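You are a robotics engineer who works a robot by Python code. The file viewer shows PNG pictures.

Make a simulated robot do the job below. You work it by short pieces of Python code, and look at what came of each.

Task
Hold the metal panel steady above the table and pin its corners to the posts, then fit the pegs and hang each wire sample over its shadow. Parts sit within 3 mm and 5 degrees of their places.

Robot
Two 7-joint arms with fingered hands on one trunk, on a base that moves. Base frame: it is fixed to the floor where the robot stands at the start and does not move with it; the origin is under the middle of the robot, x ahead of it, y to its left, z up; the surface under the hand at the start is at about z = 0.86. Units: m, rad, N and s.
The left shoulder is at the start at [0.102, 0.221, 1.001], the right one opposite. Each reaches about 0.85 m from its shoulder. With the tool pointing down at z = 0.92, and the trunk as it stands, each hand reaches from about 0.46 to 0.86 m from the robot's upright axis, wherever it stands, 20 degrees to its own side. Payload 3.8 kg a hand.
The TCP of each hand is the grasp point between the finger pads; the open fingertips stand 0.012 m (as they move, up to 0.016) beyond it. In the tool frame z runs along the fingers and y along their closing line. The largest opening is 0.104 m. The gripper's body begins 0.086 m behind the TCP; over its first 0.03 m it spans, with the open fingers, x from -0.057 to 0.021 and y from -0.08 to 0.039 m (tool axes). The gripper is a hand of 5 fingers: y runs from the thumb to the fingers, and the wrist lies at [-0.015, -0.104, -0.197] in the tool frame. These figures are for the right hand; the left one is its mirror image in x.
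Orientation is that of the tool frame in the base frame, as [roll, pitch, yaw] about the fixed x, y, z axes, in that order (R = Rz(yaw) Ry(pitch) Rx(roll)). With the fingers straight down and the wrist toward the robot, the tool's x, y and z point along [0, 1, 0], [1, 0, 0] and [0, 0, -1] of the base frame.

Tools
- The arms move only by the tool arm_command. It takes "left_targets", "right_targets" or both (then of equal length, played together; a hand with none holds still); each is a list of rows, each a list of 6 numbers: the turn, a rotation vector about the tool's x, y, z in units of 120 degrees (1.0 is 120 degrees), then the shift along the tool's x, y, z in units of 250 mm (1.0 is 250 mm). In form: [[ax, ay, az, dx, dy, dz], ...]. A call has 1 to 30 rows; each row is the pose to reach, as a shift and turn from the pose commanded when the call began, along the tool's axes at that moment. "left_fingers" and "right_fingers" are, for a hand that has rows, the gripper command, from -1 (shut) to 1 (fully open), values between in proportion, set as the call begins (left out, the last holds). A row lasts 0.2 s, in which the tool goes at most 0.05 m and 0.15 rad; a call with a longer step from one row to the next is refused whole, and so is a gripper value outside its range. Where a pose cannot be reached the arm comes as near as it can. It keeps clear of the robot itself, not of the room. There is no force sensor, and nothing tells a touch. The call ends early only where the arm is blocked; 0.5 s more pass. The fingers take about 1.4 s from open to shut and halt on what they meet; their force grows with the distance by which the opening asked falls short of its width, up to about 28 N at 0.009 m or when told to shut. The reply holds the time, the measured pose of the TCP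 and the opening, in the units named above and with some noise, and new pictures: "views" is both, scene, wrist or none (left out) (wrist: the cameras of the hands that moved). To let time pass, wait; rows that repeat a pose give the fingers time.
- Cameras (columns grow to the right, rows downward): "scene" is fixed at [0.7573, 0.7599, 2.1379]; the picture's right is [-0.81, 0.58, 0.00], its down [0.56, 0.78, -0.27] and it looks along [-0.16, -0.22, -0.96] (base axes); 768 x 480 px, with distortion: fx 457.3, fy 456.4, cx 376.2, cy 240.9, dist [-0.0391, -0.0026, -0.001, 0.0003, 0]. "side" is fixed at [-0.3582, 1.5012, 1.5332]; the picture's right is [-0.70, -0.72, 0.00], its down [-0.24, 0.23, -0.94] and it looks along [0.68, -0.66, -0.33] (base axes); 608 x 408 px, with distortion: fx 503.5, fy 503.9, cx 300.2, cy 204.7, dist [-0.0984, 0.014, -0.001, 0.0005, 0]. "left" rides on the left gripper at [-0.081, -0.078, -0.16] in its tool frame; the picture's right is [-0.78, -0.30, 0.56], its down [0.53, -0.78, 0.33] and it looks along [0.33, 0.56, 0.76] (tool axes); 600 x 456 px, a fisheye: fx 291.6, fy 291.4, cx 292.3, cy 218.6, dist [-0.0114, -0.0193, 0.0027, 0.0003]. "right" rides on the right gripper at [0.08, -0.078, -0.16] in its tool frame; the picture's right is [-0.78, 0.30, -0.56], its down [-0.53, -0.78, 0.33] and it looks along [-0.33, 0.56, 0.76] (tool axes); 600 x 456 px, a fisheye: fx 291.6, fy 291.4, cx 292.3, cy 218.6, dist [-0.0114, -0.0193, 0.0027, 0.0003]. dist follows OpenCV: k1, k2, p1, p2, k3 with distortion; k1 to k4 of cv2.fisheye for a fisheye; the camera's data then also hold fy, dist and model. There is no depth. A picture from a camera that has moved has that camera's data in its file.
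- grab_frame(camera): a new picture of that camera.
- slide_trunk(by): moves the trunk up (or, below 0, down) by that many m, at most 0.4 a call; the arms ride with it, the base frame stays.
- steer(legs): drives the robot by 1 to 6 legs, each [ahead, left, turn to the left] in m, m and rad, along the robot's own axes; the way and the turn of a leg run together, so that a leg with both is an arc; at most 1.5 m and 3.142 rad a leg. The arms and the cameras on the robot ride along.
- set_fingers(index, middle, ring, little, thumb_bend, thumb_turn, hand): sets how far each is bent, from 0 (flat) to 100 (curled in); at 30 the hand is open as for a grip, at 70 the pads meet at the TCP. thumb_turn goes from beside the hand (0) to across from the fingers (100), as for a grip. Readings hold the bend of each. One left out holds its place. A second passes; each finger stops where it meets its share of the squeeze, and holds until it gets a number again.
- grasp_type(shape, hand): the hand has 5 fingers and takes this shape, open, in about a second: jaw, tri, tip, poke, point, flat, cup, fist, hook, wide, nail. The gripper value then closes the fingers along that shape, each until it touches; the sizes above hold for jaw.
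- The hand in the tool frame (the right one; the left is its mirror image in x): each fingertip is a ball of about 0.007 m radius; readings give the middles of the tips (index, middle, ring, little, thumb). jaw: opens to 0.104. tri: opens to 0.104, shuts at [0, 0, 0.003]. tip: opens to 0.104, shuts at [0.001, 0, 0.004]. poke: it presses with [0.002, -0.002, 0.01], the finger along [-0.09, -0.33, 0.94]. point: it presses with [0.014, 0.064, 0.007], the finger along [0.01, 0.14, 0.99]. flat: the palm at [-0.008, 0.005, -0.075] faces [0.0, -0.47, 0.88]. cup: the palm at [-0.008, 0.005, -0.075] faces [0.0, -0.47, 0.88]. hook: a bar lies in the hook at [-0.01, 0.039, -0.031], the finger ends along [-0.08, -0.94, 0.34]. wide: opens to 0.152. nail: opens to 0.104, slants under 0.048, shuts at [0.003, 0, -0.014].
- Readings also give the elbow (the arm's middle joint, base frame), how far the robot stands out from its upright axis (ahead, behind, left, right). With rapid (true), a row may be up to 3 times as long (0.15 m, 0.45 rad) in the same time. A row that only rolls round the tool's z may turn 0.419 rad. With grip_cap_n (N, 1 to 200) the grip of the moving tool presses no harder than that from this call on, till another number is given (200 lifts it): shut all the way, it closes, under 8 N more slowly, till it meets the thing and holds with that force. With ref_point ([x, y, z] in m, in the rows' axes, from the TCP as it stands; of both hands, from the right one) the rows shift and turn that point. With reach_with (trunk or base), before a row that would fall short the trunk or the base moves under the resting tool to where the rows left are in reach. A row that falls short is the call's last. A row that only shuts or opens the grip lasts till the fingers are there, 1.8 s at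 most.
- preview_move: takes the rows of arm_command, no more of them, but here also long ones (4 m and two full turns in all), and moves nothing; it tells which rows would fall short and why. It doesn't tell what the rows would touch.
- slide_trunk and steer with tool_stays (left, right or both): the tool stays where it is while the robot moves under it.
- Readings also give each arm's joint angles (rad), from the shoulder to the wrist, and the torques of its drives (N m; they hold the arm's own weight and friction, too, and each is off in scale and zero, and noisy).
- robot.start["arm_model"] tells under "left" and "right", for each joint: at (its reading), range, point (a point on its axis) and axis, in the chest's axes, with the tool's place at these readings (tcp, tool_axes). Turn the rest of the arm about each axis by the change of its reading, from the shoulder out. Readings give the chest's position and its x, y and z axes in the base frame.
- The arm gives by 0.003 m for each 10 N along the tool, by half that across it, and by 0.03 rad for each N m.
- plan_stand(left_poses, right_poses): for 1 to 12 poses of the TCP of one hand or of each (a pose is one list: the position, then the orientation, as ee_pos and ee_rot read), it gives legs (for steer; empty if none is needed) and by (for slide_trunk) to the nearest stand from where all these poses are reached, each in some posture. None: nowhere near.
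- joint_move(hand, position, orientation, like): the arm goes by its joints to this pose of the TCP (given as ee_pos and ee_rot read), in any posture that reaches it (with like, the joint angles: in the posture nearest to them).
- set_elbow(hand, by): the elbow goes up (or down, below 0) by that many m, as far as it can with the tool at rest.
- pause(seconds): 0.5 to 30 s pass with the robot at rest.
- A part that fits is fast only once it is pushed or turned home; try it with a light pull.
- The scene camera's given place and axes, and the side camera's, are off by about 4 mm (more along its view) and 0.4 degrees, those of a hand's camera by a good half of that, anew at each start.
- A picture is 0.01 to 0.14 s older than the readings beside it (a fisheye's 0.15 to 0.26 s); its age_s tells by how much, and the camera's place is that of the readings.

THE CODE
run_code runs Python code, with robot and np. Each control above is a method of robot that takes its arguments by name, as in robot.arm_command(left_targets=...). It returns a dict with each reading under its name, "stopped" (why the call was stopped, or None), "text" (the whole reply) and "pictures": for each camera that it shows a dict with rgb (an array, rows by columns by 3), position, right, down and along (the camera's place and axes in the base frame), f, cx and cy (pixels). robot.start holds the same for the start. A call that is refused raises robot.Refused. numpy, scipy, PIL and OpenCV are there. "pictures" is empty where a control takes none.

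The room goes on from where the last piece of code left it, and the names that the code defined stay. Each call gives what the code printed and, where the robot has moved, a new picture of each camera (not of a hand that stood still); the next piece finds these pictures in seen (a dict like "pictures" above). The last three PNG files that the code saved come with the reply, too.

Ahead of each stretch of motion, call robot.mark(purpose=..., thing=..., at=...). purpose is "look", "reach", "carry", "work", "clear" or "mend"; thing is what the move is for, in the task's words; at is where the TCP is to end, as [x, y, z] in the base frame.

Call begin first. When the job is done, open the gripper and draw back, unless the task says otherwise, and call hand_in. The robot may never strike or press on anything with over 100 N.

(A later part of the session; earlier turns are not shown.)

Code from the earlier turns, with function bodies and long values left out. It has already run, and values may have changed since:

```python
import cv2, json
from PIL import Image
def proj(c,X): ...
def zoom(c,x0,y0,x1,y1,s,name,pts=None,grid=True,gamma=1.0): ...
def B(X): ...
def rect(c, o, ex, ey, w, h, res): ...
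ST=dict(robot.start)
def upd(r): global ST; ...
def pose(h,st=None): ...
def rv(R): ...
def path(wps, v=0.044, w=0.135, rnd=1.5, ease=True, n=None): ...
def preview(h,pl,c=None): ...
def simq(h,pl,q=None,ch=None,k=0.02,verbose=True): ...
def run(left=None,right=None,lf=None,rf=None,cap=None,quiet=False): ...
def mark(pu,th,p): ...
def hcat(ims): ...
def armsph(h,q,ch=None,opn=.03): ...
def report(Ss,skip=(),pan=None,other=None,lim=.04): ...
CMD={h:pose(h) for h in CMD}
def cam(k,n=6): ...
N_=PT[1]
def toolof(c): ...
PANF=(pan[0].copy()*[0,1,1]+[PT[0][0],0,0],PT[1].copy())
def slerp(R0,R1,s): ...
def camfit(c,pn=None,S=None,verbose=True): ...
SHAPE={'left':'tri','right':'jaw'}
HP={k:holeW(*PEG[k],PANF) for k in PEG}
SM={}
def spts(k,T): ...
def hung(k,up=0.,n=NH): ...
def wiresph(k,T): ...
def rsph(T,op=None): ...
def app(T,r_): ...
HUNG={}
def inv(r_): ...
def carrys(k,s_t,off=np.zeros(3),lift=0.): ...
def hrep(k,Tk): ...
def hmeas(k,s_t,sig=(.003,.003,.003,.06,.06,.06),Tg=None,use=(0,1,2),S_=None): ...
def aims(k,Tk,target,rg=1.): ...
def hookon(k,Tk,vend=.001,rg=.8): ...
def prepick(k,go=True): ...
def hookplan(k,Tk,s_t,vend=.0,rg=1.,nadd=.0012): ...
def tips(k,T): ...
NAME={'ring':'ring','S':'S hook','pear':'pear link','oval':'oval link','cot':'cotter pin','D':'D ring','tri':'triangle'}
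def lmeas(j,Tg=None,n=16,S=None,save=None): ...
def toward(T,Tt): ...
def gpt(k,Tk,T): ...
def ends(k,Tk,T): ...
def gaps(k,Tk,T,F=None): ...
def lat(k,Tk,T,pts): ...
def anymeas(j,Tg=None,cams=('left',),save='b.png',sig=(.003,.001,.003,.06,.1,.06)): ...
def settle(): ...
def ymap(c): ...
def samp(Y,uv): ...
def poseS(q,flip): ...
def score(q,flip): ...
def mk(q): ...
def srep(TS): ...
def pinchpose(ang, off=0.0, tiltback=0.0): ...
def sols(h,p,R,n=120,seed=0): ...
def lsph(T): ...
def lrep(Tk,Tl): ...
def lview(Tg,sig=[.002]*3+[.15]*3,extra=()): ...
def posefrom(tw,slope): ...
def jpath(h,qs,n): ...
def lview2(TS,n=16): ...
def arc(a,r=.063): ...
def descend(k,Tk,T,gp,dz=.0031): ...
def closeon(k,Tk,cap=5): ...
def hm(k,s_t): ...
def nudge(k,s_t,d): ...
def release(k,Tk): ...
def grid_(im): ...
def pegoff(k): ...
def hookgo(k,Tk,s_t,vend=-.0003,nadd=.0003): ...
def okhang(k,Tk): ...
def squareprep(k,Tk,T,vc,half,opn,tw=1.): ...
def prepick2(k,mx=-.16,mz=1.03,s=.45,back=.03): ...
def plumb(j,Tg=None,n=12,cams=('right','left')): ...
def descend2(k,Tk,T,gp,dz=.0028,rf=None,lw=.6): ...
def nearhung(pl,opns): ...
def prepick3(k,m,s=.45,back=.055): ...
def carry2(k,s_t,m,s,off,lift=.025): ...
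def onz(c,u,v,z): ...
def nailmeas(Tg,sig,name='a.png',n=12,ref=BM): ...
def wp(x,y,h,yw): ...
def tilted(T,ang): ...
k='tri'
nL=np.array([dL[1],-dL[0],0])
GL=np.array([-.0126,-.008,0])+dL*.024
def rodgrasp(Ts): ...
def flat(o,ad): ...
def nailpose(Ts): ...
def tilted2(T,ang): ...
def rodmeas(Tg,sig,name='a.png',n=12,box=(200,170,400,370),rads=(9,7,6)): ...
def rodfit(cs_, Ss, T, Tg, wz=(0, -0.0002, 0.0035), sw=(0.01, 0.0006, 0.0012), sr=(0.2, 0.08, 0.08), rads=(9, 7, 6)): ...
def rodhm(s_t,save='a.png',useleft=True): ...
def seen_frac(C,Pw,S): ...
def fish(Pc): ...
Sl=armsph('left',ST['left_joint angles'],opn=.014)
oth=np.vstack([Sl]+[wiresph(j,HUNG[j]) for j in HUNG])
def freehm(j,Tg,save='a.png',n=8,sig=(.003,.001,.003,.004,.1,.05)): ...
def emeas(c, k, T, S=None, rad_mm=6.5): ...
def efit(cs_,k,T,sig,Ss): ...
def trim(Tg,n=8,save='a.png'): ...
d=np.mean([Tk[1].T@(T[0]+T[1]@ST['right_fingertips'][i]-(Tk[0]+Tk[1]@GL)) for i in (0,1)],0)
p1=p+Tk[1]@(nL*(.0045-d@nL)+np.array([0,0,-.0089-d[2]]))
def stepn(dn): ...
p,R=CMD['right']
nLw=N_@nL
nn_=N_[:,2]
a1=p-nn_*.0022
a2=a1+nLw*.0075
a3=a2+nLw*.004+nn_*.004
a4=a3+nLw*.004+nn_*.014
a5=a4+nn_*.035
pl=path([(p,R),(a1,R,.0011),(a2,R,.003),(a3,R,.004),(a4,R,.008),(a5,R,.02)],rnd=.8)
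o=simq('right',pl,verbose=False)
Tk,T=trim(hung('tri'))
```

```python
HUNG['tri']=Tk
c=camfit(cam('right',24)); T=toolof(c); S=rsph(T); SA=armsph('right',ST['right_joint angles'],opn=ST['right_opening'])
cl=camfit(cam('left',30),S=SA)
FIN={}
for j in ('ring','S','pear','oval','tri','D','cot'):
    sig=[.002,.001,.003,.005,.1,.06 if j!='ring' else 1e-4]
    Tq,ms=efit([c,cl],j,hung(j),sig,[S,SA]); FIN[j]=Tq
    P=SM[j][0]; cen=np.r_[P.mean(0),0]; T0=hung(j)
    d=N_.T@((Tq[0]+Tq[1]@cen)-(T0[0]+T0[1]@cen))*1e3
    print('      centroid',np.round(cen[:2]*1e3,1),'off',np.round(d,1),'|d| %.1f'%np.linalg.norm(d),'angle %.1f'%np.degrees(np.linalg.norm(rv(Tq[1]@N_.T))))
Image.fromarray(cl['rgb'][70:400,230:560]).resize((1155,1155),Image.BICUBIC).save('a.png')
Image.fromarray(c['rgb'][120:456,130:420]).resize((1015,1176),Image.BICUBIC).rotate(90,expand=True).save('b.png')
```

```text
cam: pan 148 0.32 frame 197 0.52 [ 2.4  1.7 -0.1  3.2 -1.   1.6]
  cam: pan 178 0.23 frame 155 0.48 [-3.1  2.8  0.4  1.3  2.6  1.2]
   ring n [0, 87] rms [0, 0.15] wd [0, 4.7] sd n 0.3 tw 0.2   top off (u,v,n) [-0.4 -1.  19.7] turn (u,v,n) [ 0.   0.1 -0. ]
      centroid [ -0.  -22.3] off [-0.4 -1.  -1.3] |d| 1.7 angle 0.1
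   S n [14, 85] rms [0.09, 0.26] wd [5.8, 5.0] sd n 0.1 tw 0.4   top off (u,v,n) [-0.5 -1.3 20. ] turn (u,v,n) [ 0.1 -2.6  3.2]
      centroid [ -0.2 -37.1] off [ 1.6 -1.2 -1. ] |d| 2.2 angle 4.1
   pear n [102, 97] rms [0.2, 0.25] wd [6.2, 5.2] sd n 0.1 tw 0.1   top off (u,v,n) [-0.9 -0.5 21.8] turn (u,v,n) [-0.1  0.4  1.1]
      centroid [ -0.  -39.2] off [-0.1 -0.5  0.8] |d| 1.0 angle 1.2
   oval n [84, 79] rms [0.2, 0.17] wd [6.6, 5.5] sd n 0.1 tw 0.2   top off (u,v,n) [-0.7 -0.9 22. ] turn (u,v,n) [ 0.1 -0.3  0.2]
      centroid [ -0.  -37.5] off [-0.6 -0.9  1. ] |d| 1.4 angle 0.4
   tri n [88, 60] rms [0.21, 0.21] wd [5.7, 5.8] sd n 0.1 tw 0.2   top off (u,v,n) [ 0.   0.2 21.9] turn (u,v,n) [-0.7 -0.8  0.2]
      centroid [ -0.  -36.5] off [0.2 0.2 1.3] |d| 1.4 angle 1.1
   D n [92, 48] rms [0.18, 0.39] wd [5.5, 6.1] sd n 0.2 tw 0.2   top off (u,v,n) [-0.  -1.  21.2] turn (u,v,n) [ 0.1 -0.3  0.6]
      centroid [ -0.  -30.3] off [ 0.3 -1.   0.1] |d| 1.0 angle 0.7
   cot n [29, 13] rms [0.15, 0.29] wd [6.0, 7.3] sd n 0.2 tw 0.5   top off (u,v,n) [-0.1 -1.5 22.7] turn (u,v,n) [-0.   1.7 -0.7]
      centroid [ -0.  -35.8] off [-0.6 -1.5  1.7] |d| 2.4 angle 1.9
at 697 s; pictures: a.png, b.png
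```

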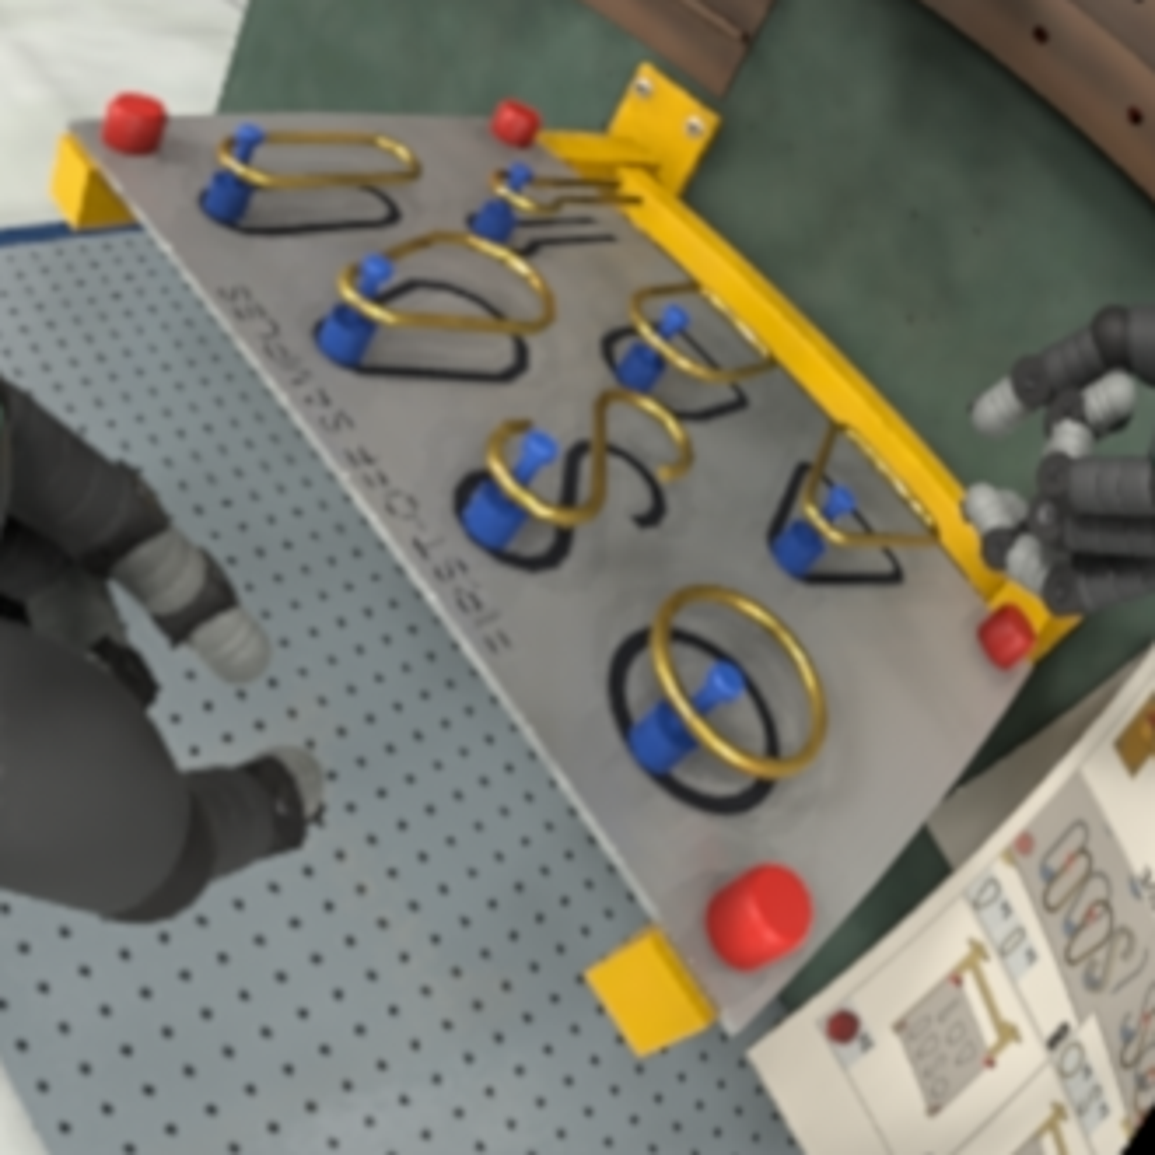

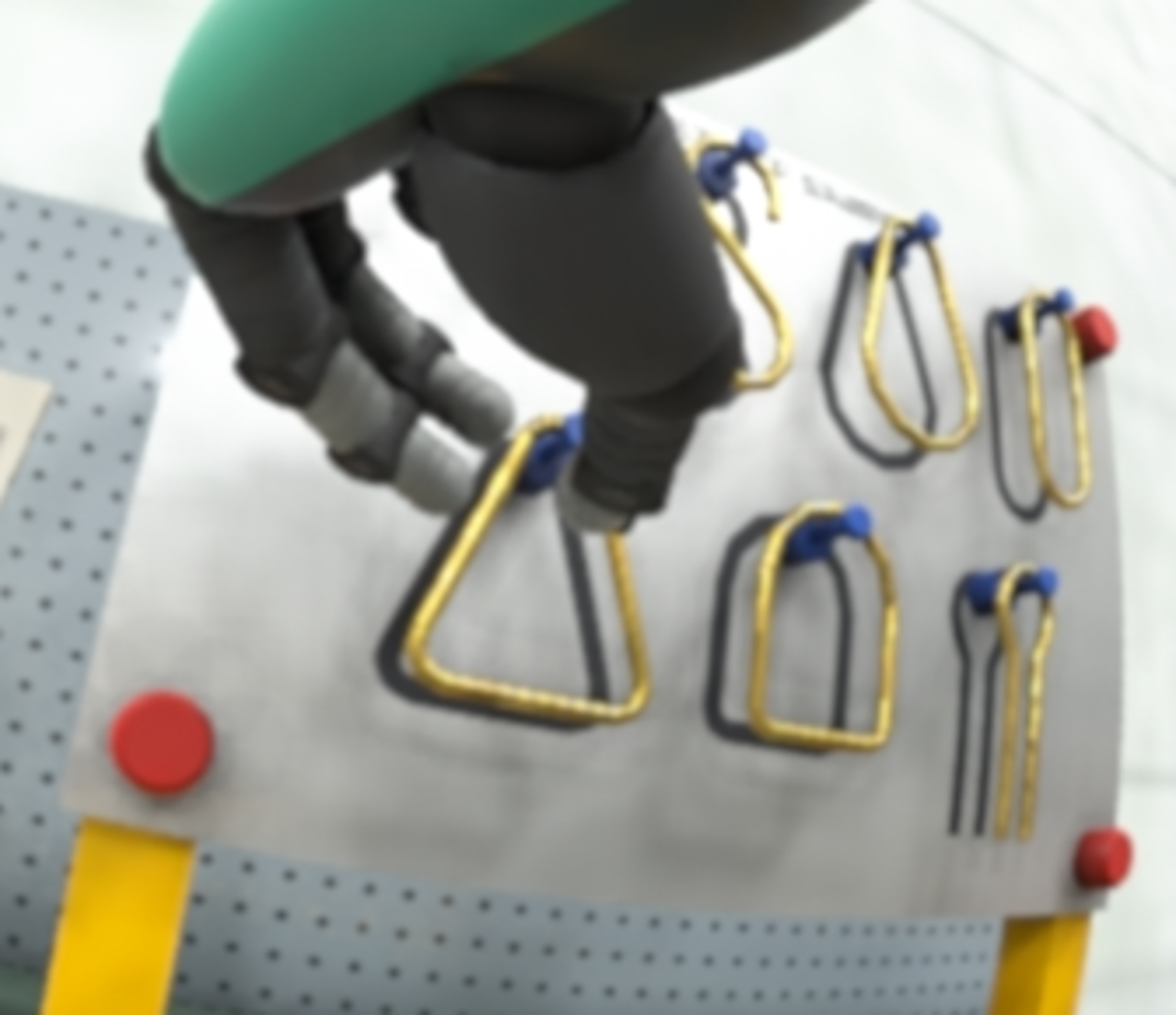

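```python
P=SM['S'][0]; print(len(P)); print(np.round(P*1e3,1).tolist())
cen=P.mean(0); Q=2*cen-P[::-1]; print('point symmetry residual',np.round(np.abs(Q-P).max()*1e3,2))
W_=900; im=np.full((W_,700,3),255,np.uint8)
def px(a): return tuple(np.round([350+a[0]*9000,110-a[1]*9000]).astype(int).tolist())
Tq=FIN['S']; A=(N_.T@(spts('S',Tq)-HP['S']).T).T[:,:2]
for a,b in zip(P[:-1],P[1:]): cv2.line(im,px(a),px(b),(60,60,60),36)
for a,b in zip(A[:-1],A[1:]): cv2.line(im,px(a),px(b),(230,180,30),8)
cv2.circle(im,px([0,0]),27,(0,0,255),2)
a=rect(cl,HP['S']+N_@[-.04,.015,.0203],N_[:,0],-N_[:,1],.08,.1,1/9000); b=rect(cl,HP['S']+N_@[-.04,.015,0],N_[:,0],-N_[:,1],.08,.1,1/9000)
for im_ in (a,b):
    for q in P: cv2.circle(im_,(int((q[0]+.04)*9000),int((.015-q[1])*9000)),2,(0,255,255),-1)
Image.fromarray(hcat([im,a.copy(),b.copy()])).save('a.png')
```

```text
89
[[15.8, -16.0], [16.1, -14.0], [16.4, -12.0], [16.4, -10.0], [16.3, -8.0], [15.7, -6.1], [14.8, -4.3], [13.9, -2.5], [12.8, -0.8], [11.6, 0.8], [10.0, 2.0], [8.3, 3.1], [6.5, 4.0], [4.6, 4.6], [2.7, 5.3], [0.7, 5.8], [-1.2, 5.4], [-3.1, 4.8], [-5.0, 4.2], [-7.0, 3.6], [-8.9, 2.9], [-10.6, 2.0], [-11.9, 0.4], [-13.2, -1.1], [-14.4, -2.8], [-15.3, -4.5], [-16.0, -6.4], [-16.6, -8.3], [-16.8, -10.3], [-16.7, -12.3], [-16.4, -14.3], [-15.8, -16.3], [-15.0, -18.1], [-14.2, -20.0], [-13.2, -21.7], [-12.0, -23.3], [-10.7, -24.8], [-9.4, -26.3], [-8.0, -27.8], [-6.7, -29.4], [-5.5, -30.9], [-4.2, -32.5], [-2.9, -34.0], [-1.6, -35.6], [-0.3, -37.1], [1.0, -38.6], [2.4, -40.1], [3.7, -41.7], [5.0, -43.2], [6.3, -44.7], [7.6, -46.3], [8.9, -47.8], [10.2, -49.3], [11.5, -50.9], [12.8, -52.4], [13.8, -54.1], [14.6, -55.9], [15.4, -57.8], [16.0, -59.7], [16.4, -61.7], [16.5, -63.7], [16.1, -65.7], [15.7, -67.6], [15.1, -69.5], [14.1, -71.3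], [12.8, -72.9], [11.7, -74.5], [10.3, -75.9], [8.6, -77.0], [6.9, -78.0], [5.0, -78.8], [3.1, -79.3], [1.1, -79.7], [-0.9, -79.6], [-2.8, -79.2], [-4.8, -78.9], [-6.8, -78.4], [-8.6, -77.4], [-10.3, -76.4], [-11.8, -75.1], [-13.1, -73.5], [-14.3, -71.9], [-15.2, -70.2], [-15.9, -68.3], [-16.6, -66.4], [-16.7, -64.4], [-16.6, -62.4], [-16.4, -60.4], [-16.0, -58.4]]
point symmetry residual 0.44
at 697 s; pictures: none, as the robot has not moved
```

```python
Image.open('a.png').save('b.png')
```

```text
at 697 s; pictures: none, as the robot has not moved
```

View a.png

```text
The path a.png is not an absolute path, it should start with `/`. Maybe you meant /a.png?
```

```python
import os; print(os.getcwd(), os.path.exists('a.png'))
out=hcat([im,a.copy(),b.copy()]); print(out.shape,out.dtype)
Image.fromarray(out).resize((1500,int(1500*out.shape[0]/out.shape[1]))).save('c.png')
```

```text
/workdir/runs/start0 True
(900, 2140, 3) uint8
at 697 s; pictures: c.png
```

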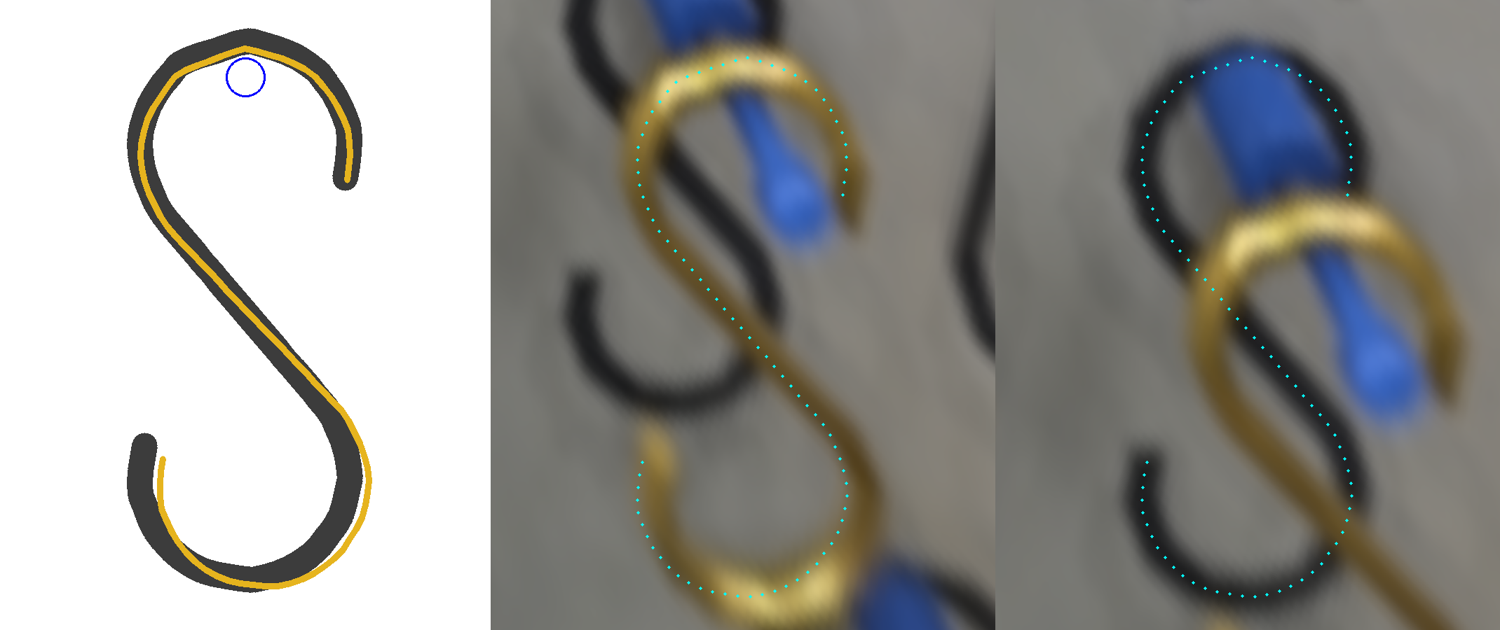

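```python
k='S'; HUNG['S']=FIN['S']
RU=N_@np.c_[[-1,0,0],[0,1,0],[0,0,-1]].astype(float)
tipc=np.array([.002,-.002,.010])-.007*np.array([-.09,-.33,.94])   # middle of the poking tip
Aw=(N_.T@(spts('S',FIN['S'])-HP['S']).T).T; ir=np.argmax(np.where(Aw[:,1]<-.045,Aw[:,0],-1)); print(np.round(Aw[ir]*1e3,1))
tgt=HP['S']+N_@[Aw[ir,0]+.0145,Aw[ir,1],Aw[ir,2]]
pre=tgt+N_[:,2]*.05-RU@tipc
p,R=CMD['right']; pl=path([(p,R),(p*.5+pre*.5+[-.012,0,0],slerp(R,RU,.5)),(pre,RU)])
o=simq('right',pl+[(pre-N_[:,2]*.05,RU)]); oth=np.vstack([Sl]+[wiresph(j,HUNG[j]) for j in HUNG])
report([armsph('right',q[:7],opn=.017) for q in o[:-1]],pan=PANF,other=oth,lim=.05); preview('right',pl)
assert o[:,12].min()>.15
mark('work','wire sample (%s)'%NAME['S'],tgt-RU@tipc)
run(right=pl)
r=upd(robot.grasp_type(shape='poke',hand='right')); settle()
print(np.round(np.array(ST['right_fingertips'])*1e3,1).tolist(),ST['right_opening'])
def smeas2(Tg,save='a.png',n=10):
    c=camfit(cam('right',n),verbose=False); T=toolof(c); S=rsph(T); SA=armsph('right',ST['right_joint angles'],opn=.0)
    cl=camfit(cam('left',12),S=SA,verbose=False)
    Tq,ms=efit([c,cl],'S',Tg,[.002,.001,.002,.05,.1,.08],[S,SA])
    t=T[0]+T[1]@ST['right_fingertips'][0]; Pw=spts('S',Tq); dd=np.linalg.norm(Pw-t,axis=1); i=np.argmin(dd)
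    print('   tip',np.round(N_.T@(t-HP['S'])*1e3,1),'nearest wire',np.round(N_.T@(Pw[i]-HP['S'])*1e3,1),'dist %.1f'%(dd[i]*1e3))
    ims=[]
    for c_ in (c,cl):
        uv=proj(c_,B(Pw)); u,v=uv.mean(0); w=max(np.ptp(uv,axis=0).max()*.85,22); ims.append(zoom(c_,u-w,v-w,u+w,v+w,330/w,None,np.r_[uv[::3],proj(c_,B(t[None]))]))
    Image.fromarray(hcat(ims)).save(save)
    return Tq,T,t
Tk,T,t=smeas2(FIN['S'])
```

```text
[ 19.6 -64.   20.8]
[ 1.33  0.02 -1.77  1.48 -0.34 -1.55  0.62] err 0.000 0.00 elbow [-0.34 -0.17  1.16] m 0.43
[ 1.29  0.17 -1.73  1.63 -0.52 -1.52  0.81] err 0.000 0.00 elbow [-0.35 -0.21  1.15] m 0.48
[ 1.23  0.3  -1.7   1.74 -0.71 -1.48  1.03] err 0.000 0.00 elbow [-0.36 -0.25  1.14] m 0.53
[ 1.17  0.4  -1.65  1.79 -0.9  -1.44  1.28] err 0.000 0.00 elbow [-0.37 -0.28  1.12] m 0.57
[ 1.11  0.47 -1.59  1.78 -1.07 -1.41  1.56] err 0.000 0.00 elbow [-0.38 -0.3   1.11] m 0.60
[ 1.05  0.51 -1.53  1.75 -1.21 -1.41  1.83] err 0.000 0.00 elbow [-0.39 -0.31  1.1 ] m 0.60
[ 1.06  0.44 -1.46  1.55 -1.23 -1.31  1.97] err 0.000 0.00 elbow [-0.39 -0.29  1.1 ] m 0.69
clear: {'peg_trik': (32, 2), 'arm': (38, 0), 'peg_Dk': (40, 9)}
every row is in reach
right fingertips at the last pose, as now bent (base frame): [[0.677, 0.455, 1.16], [0.682, 0.438, 1.16], [0.629, 0.406, 1.138], [0.626, 0.394, 1.137], [0.679, 0.446, 1.129]]
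["right joints allow a turn about the tool's z of: [2.094, -5.411]"]
right p [-0.0757  0.0014  1.1455] dp [-0.8  0.3  0.1] dr [0.17 0.13 0.16] open 0.0161 q [ 1.25  0.5  -1.76  1.75 -1.08 -1.56  1.94] el [-0.37 -0.31  1.15]
[[1.5, -0.5, 2.7], [-8.8, -4.3, -47.3], [-24.8, -7.2, -55.0], [-36.9, -8.9, -62.4], [5.6, -3.3, -40.9]] 0.0
   S n [80, 85] rms [0.37, 0.29] wd [5.3, 5.0] sd n 0.1 tw 0.4   top off (u,v,n) [-0.4 -0.7 20.4] turn (u,v,n) [ 0.  -1.8  3.1]
   tip [ 33.  -62.8  68.9] nearest wire [ 19.5 -63.5  20.9] dist 49.8
at 702 s; pictures: scene, right, side, a.png
```

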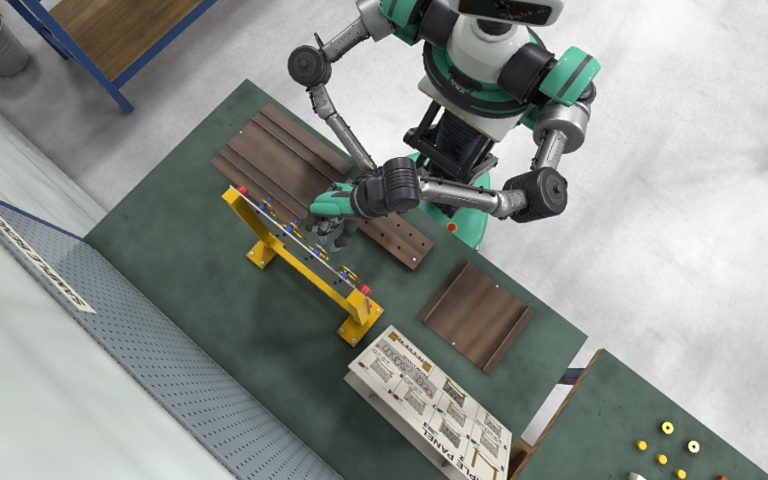

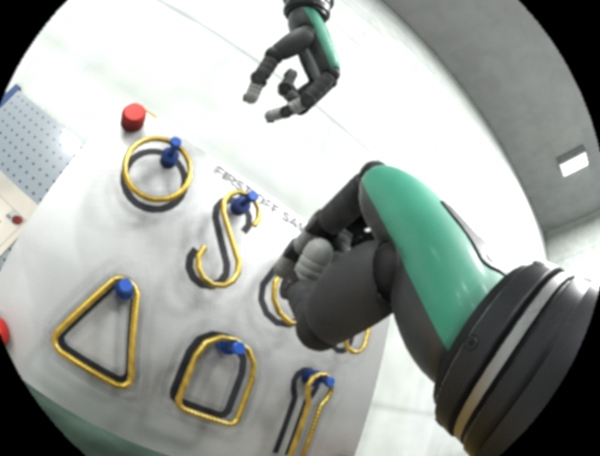

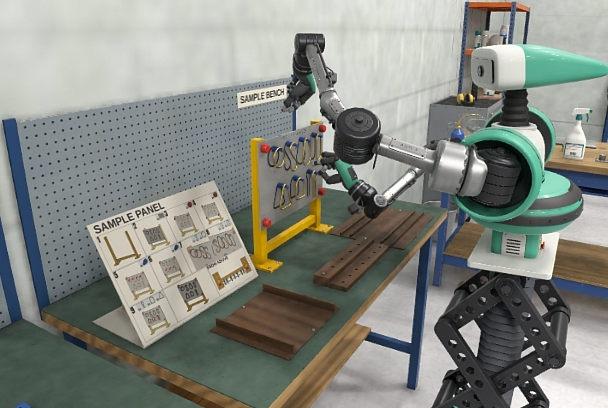

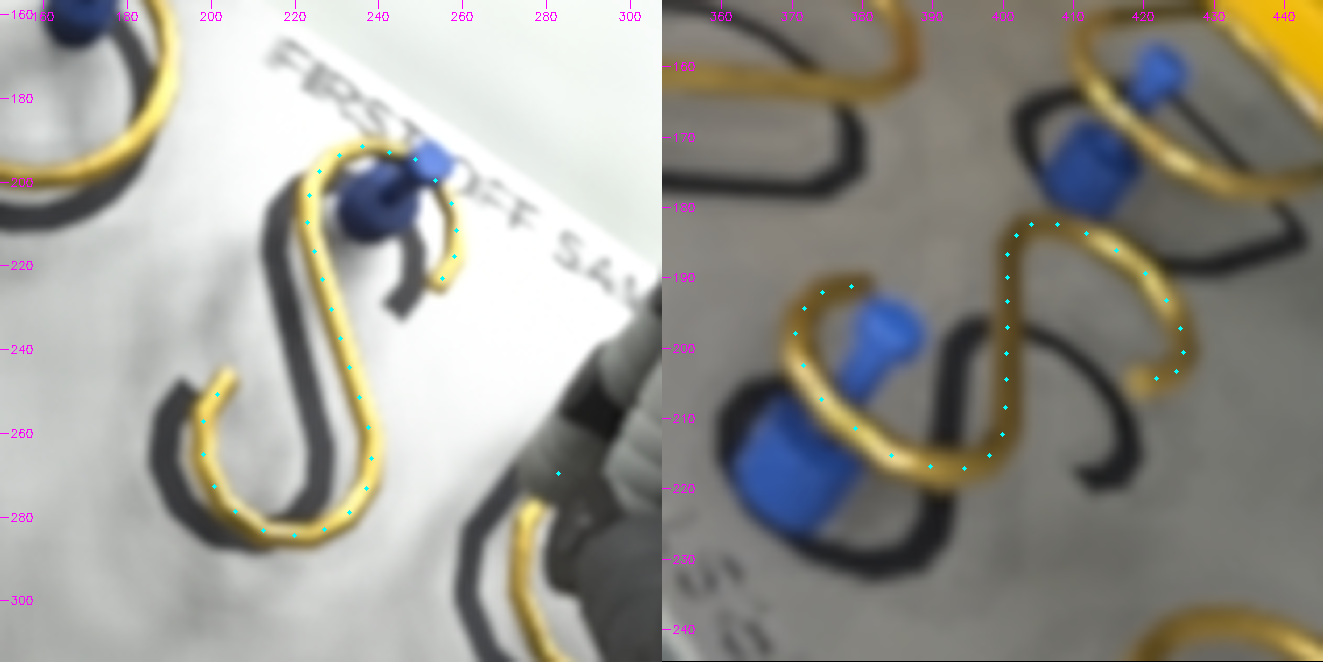

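```python
p,R=CMD['right']; lag=pose('right')[0]-p
want=HP['S']+N_@[.034,-.0635,.0208]; p1=p+(want-t)+.5*lag
run(right=path([(p,R),(p1+N_[:,2]*.015,R,.018),(p1,R,.008)],rnd=1)); settle()
Tk,T,t=smeas2(Tk)
```

```text
["right joints allow a turn about the tool's z of: [2.094, -5.411]"]
right p [-0.028   0.0014  1.1445] dp [-0.8  1.2 -0.2] dr [ 0.11  0.13 -0.01] open 0.0 q [ 1.27  0.44 -1.73  1.56 -1.05 -1.48  2.04] el [-0.36 -0.29  1.15]
   S n [81, 85] rms [0.33, 0.27] wd [4.7, 5.0] sd n 0.1 tw 0.3   top off (u,v,n) [-0.7 -0.5 20.5] turn (u,v,n) [ 0.1 -1.3  3.2]
   tip [ 33.3 -62.7  19.9] nearest wire [ 19.3 -63.2  20.9] dist 14.1
at 704 s; pictures: scene, right, side, a.png
```

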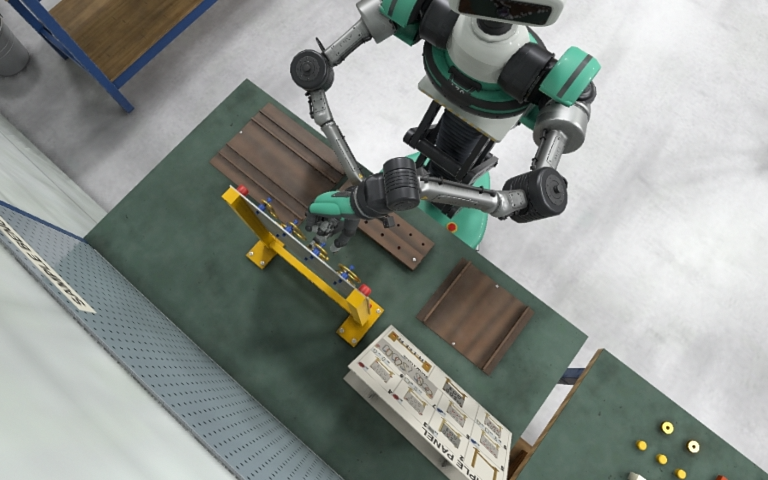

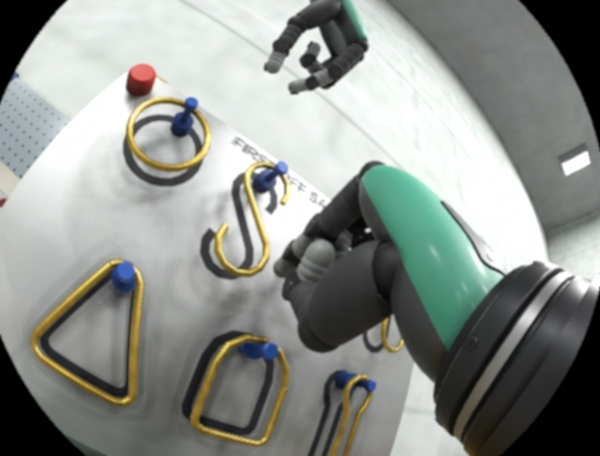

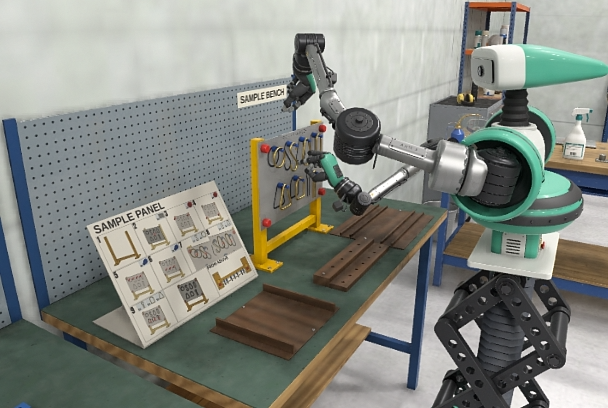

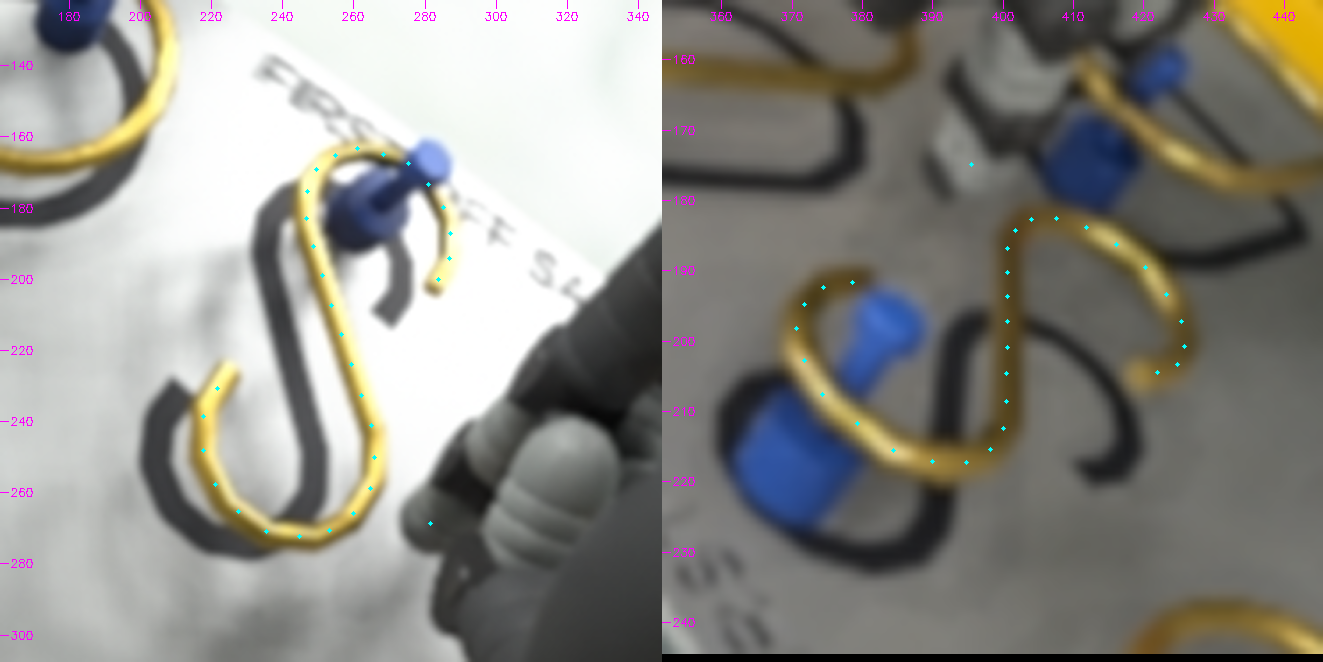

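```python
p,R=CMD['right']; p1=p+N_@np.array([-8.6,0,.3])/1e3
run(right=path([(p,R),(p+(p1-p)*.45,R,.003),(p1,R,.0012)],rnd=1),quiet=True); settle()
Tk,T,t=smeas2(Tk)
```

```text
["right joints allow a turn about the tool's z of: [2.094, -5.411]"]
   S n [81, 81] rms [0.37, 0.29] wd [4.8, 5.1] sd n 0.1 tw 0.3   top off (u,v,n) [-0.8 -0.4 20.5] turn (u,v,n) [-0.2 -3.1 -0.5]
   tip [ 24.5 -62.4  21.3] nearest wire [ 14.9 -62.3  21.6] dist 9.6
at 706 s; pictures: scene, right, side, a.png
```

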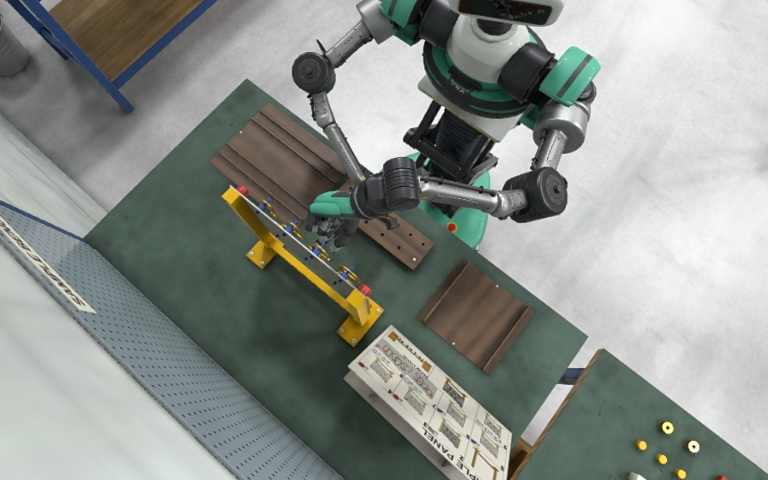

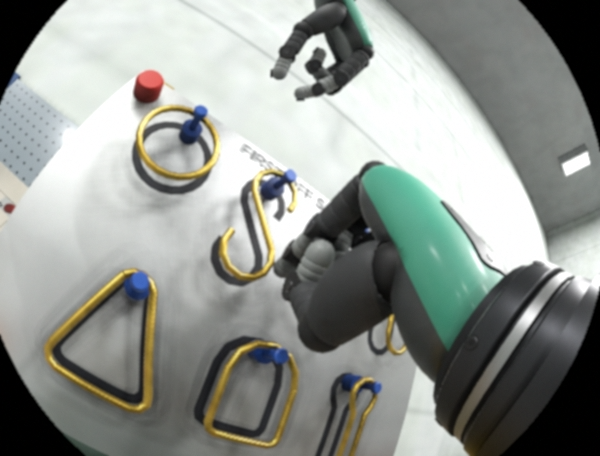

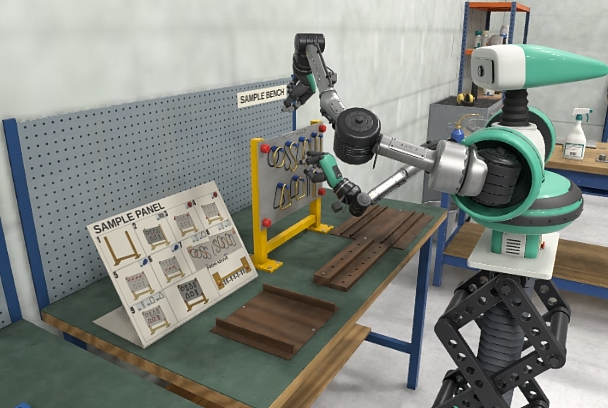

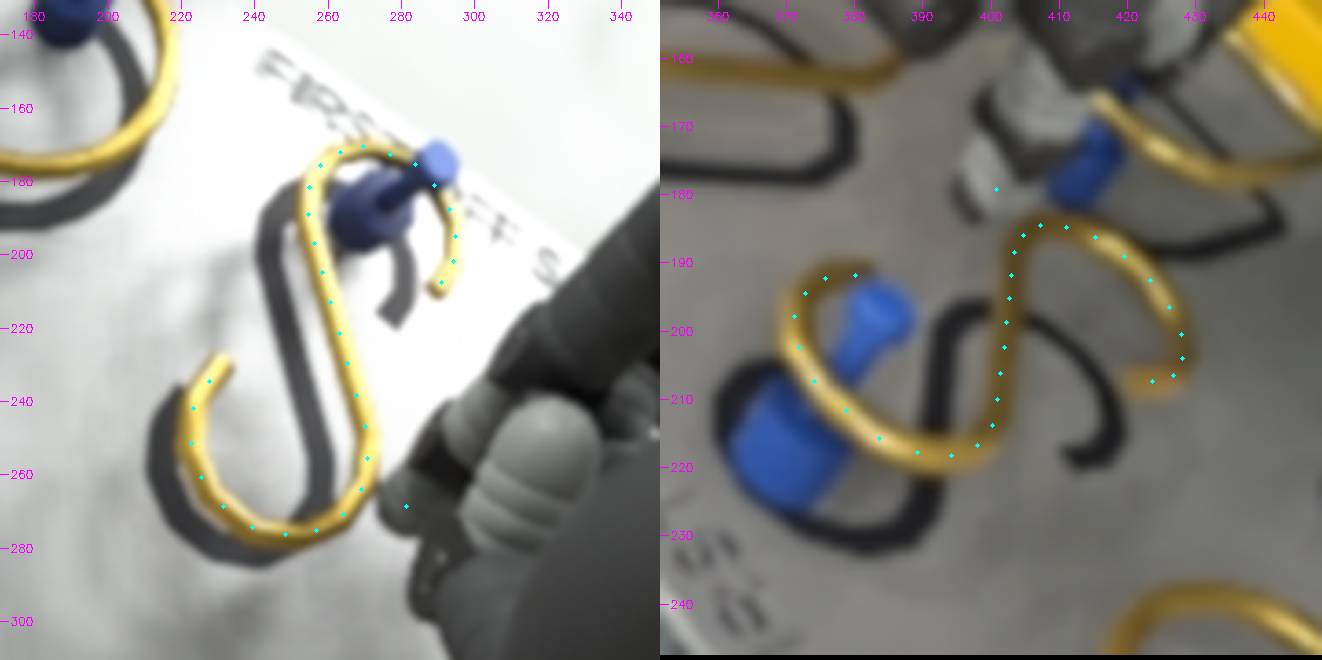

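```python
p,R=CMD['right']; p1=p+N_@np.array([-.3,0,-1.6])/1e3; p2=p1+N_@np.array([5.5,0,0])/1e3
run(right=path([(p,R),(p1,R,.0006),(p2,R,.0015)],rnd=.5),quiet=True); upd(robot.pause(seconds=1.0))
Tk,T,t=smeas2(Tk)
```

```text
["right joints allow a turn about the tool's z of: [2.094, -5.411]"]
   S n [81, 80] rms [0.36, 0.24] wd [4.6, 5.0] sd n 0.1 tw 0.3   top off (u,v,n) [-0.6 -0.5 20.5] turn (u,v,n) [-0.  -1.4  3.3]
   tip [ 29.7 -63.   19. ] nearest wire [ 19.5 -63.2  20.9] dist 10.3
at 708 s; pictures: scene, right, side, a.png
```

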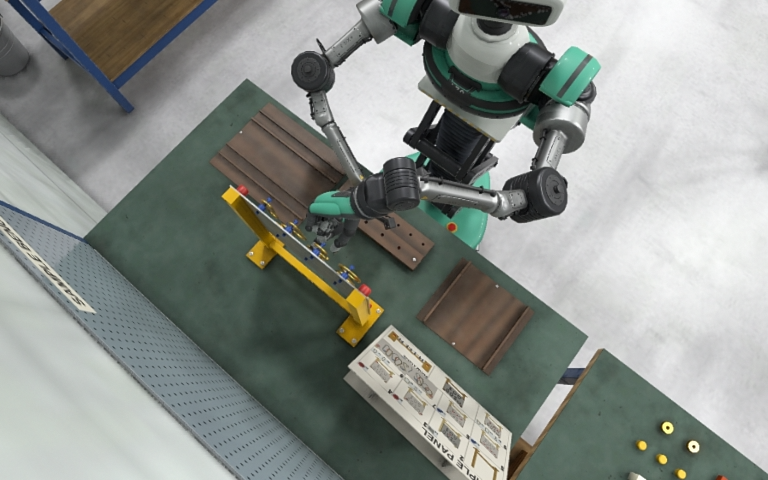

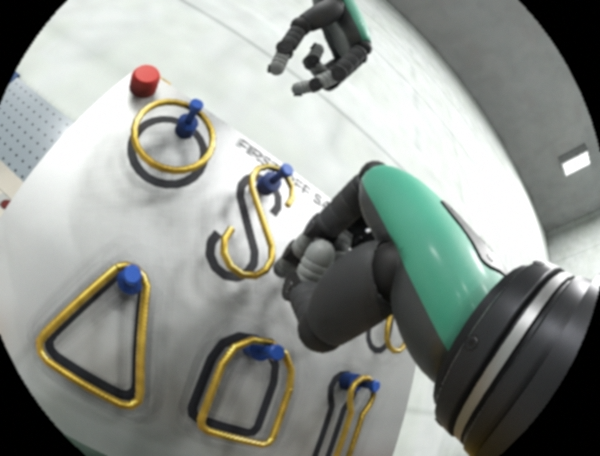

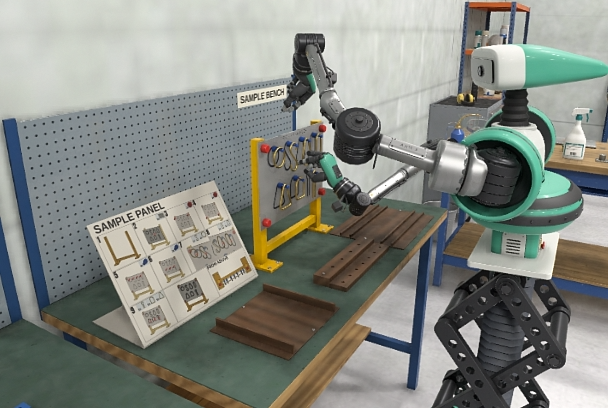

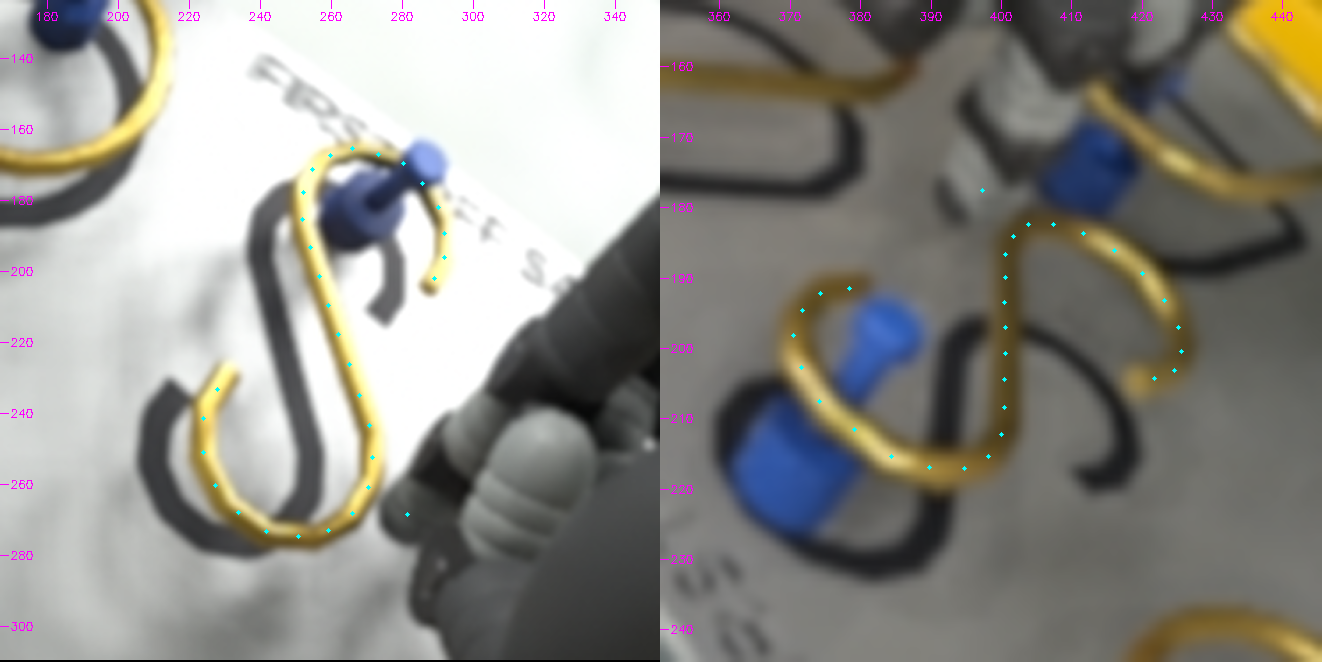

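```python
HUNG['S']=Tk
p,R=CMD['right']; a1=p+N_[:,0]*.0045; a2=a1+N_[:,2]*.03; a3=np.array([-.16,-.10,1.16])
pl=path([(p,R),(a1,R,.003),(a2,R,.014),(a3,R)],rnd=1)
o=simq('right',pl,verbose=False); print(len(pl),o[:,12].min(),o[:,7].max()); assert o[:,12].min()>.1
report([armsph('right',o[-1,:7],opn=.104)],pan=PANF,other=oth,lim=.12)
mark('clear','wire sample (%s)'%NAME['S'],a3)
run(right=pl)
r=upd(robot.grasp_type(shape='jaw',hand='right')); SHAPE['right']='jaw'; settle()
def allmeas():
    SA=armsph('right',ST['right_joint angles'],opn=.104)
    c=camfit(cam('right',24)); T=toolof(c); S=rsph(T); cl=camfit(cam('left',30),S=SA)
    for j in ('ring','S','pear','oval','tri','D','cot'):
        Tq,ms=efit([c,cl],j,FIN[j],[.002,.001,.003,.005,.1,.06 if j!='ring' else 1e-4],[S,SA])
        cen=np.r_[SM[j][0].mean(0),0]; T0=hung(j); d=N_.T@((Tq[0]+Tq[1]@cen)-(T0[0]+T0[1]@cen))*1e3
        print('      middle off',np.round(d,1),'|d| %.1f'%np.linalg.norm(d),'angle %.1f'%np.degrees(np.linalg.norm(rv(Tq[1]@N_.T))))
    return c,cl
c,cl=allmeas()
Image.fromarray(c['rgb']).resize((1200,912),Image.BICUBIC).save('a.png')
```

```text
8 0.3215154412931005 1.778939095409957e-08
clear: {'peg_ovalk': (114, 0), 'peg_cotk': (115, 0)}
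["right joints allow a turn about the tool's z of: [2.793, -5.061]"]
right p [-0.1608 -0.0988  1.1613] dp [-0.8  1.2  1.3] dr [0.06 0.18 0.1 ] open 0.0 q [ 1.27  0.93 -1.85  2.2  -1.18 -1.62  1.92] el [-0.44 -0.41  1.17]
  cam: pan 162 0.80 frame 0 0.00 [ 0.9 -3.1  2.8 -0.8 -1.6 -2.4]
  cam: pan 180 0.22 frame 166 0.43 [-2.8  3.   0.4  1.8  2.   1.1]
   ring n [81, 87] rms [0.25, 0.21] wd [5.9, 4.7] sd n 0.1 tw 0.2   top off (u,v,n) [-0.7  0.3 20.9] turn (u,v,n) [ 0.4  0.1 -0. ]
      middle off [-0.7  0.3 -0.2] |d| 0.8 angle 0.4
   S n [79, 85] rms [0.22, 0.3] wd [5.9, 5.0] sd n 0.1 tw 0.4   top off (u,v,n) [-0.7 -0.4 20.9] turn (u,v,n) [ 0.3 -2.8  3.4]
      middle off [ 1.5 -0.3 -0.3] |d| 1.5 angle 4.4
   pear n [101, 97] rms [0.24, 0.36] wd [5.9, 5.2] sd n 0.1 tw 0.2   top off (u,v,n) [-0.9  0.3 21.8] turn (u,v,n) [-0.2  0.7  0.8]
      middle off [-0.3  0.3  1. ] |d| 1.1 angle 1.1
   oval n [95, 77] rms [0.17, 0.43] wd [5.9, 5.5] sd n 0.1 tw 0.3   top off (u,v,n) [-0.5  0.8 22.3] turn (u,v,n) [ 0.7 -0.9  0.4]
      middle off [-0.2  0.8  0.8] |d| 1.1 angle 1.2
   tri n [78, 59] rms [0.29, 0.19] wd [5.6, 5.8] sd n 0.2 tw 0.6   top off (u,v,n) [-0.2  0.5 21.7] turn (u,v,n) [-0.9 -0.1  0.6]
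      middle off [0.1 0.5 1.3] |d| 1.4 angle 1.0
   D n [99, 44] rms [0.16, 0.2] wd [5.7, 6.0] sd n 0.2 tw 0.4   top off (u,v,n) [ 0.  -0.4 21.4] turn (u,v,n) [ 1.2 -0.8  0.1]
      middle off [ 0.1 -0.4 -0.2] |d| 0.5 angle 1.4
   cot n [94, 13] rms [0.29, 0.52] wd [5.9, 7.2] sd n 0.3 tw 1.0   top off (u,v,n) [-0.   0.1 23.3] turn (u,v,n) [ 0.1  0.1 -0.1]
      middle off [-0.1  0.1  2.3] |d| 2.3 angle 0.2
at 712 s; pictures: scene, right, side, a.png
```

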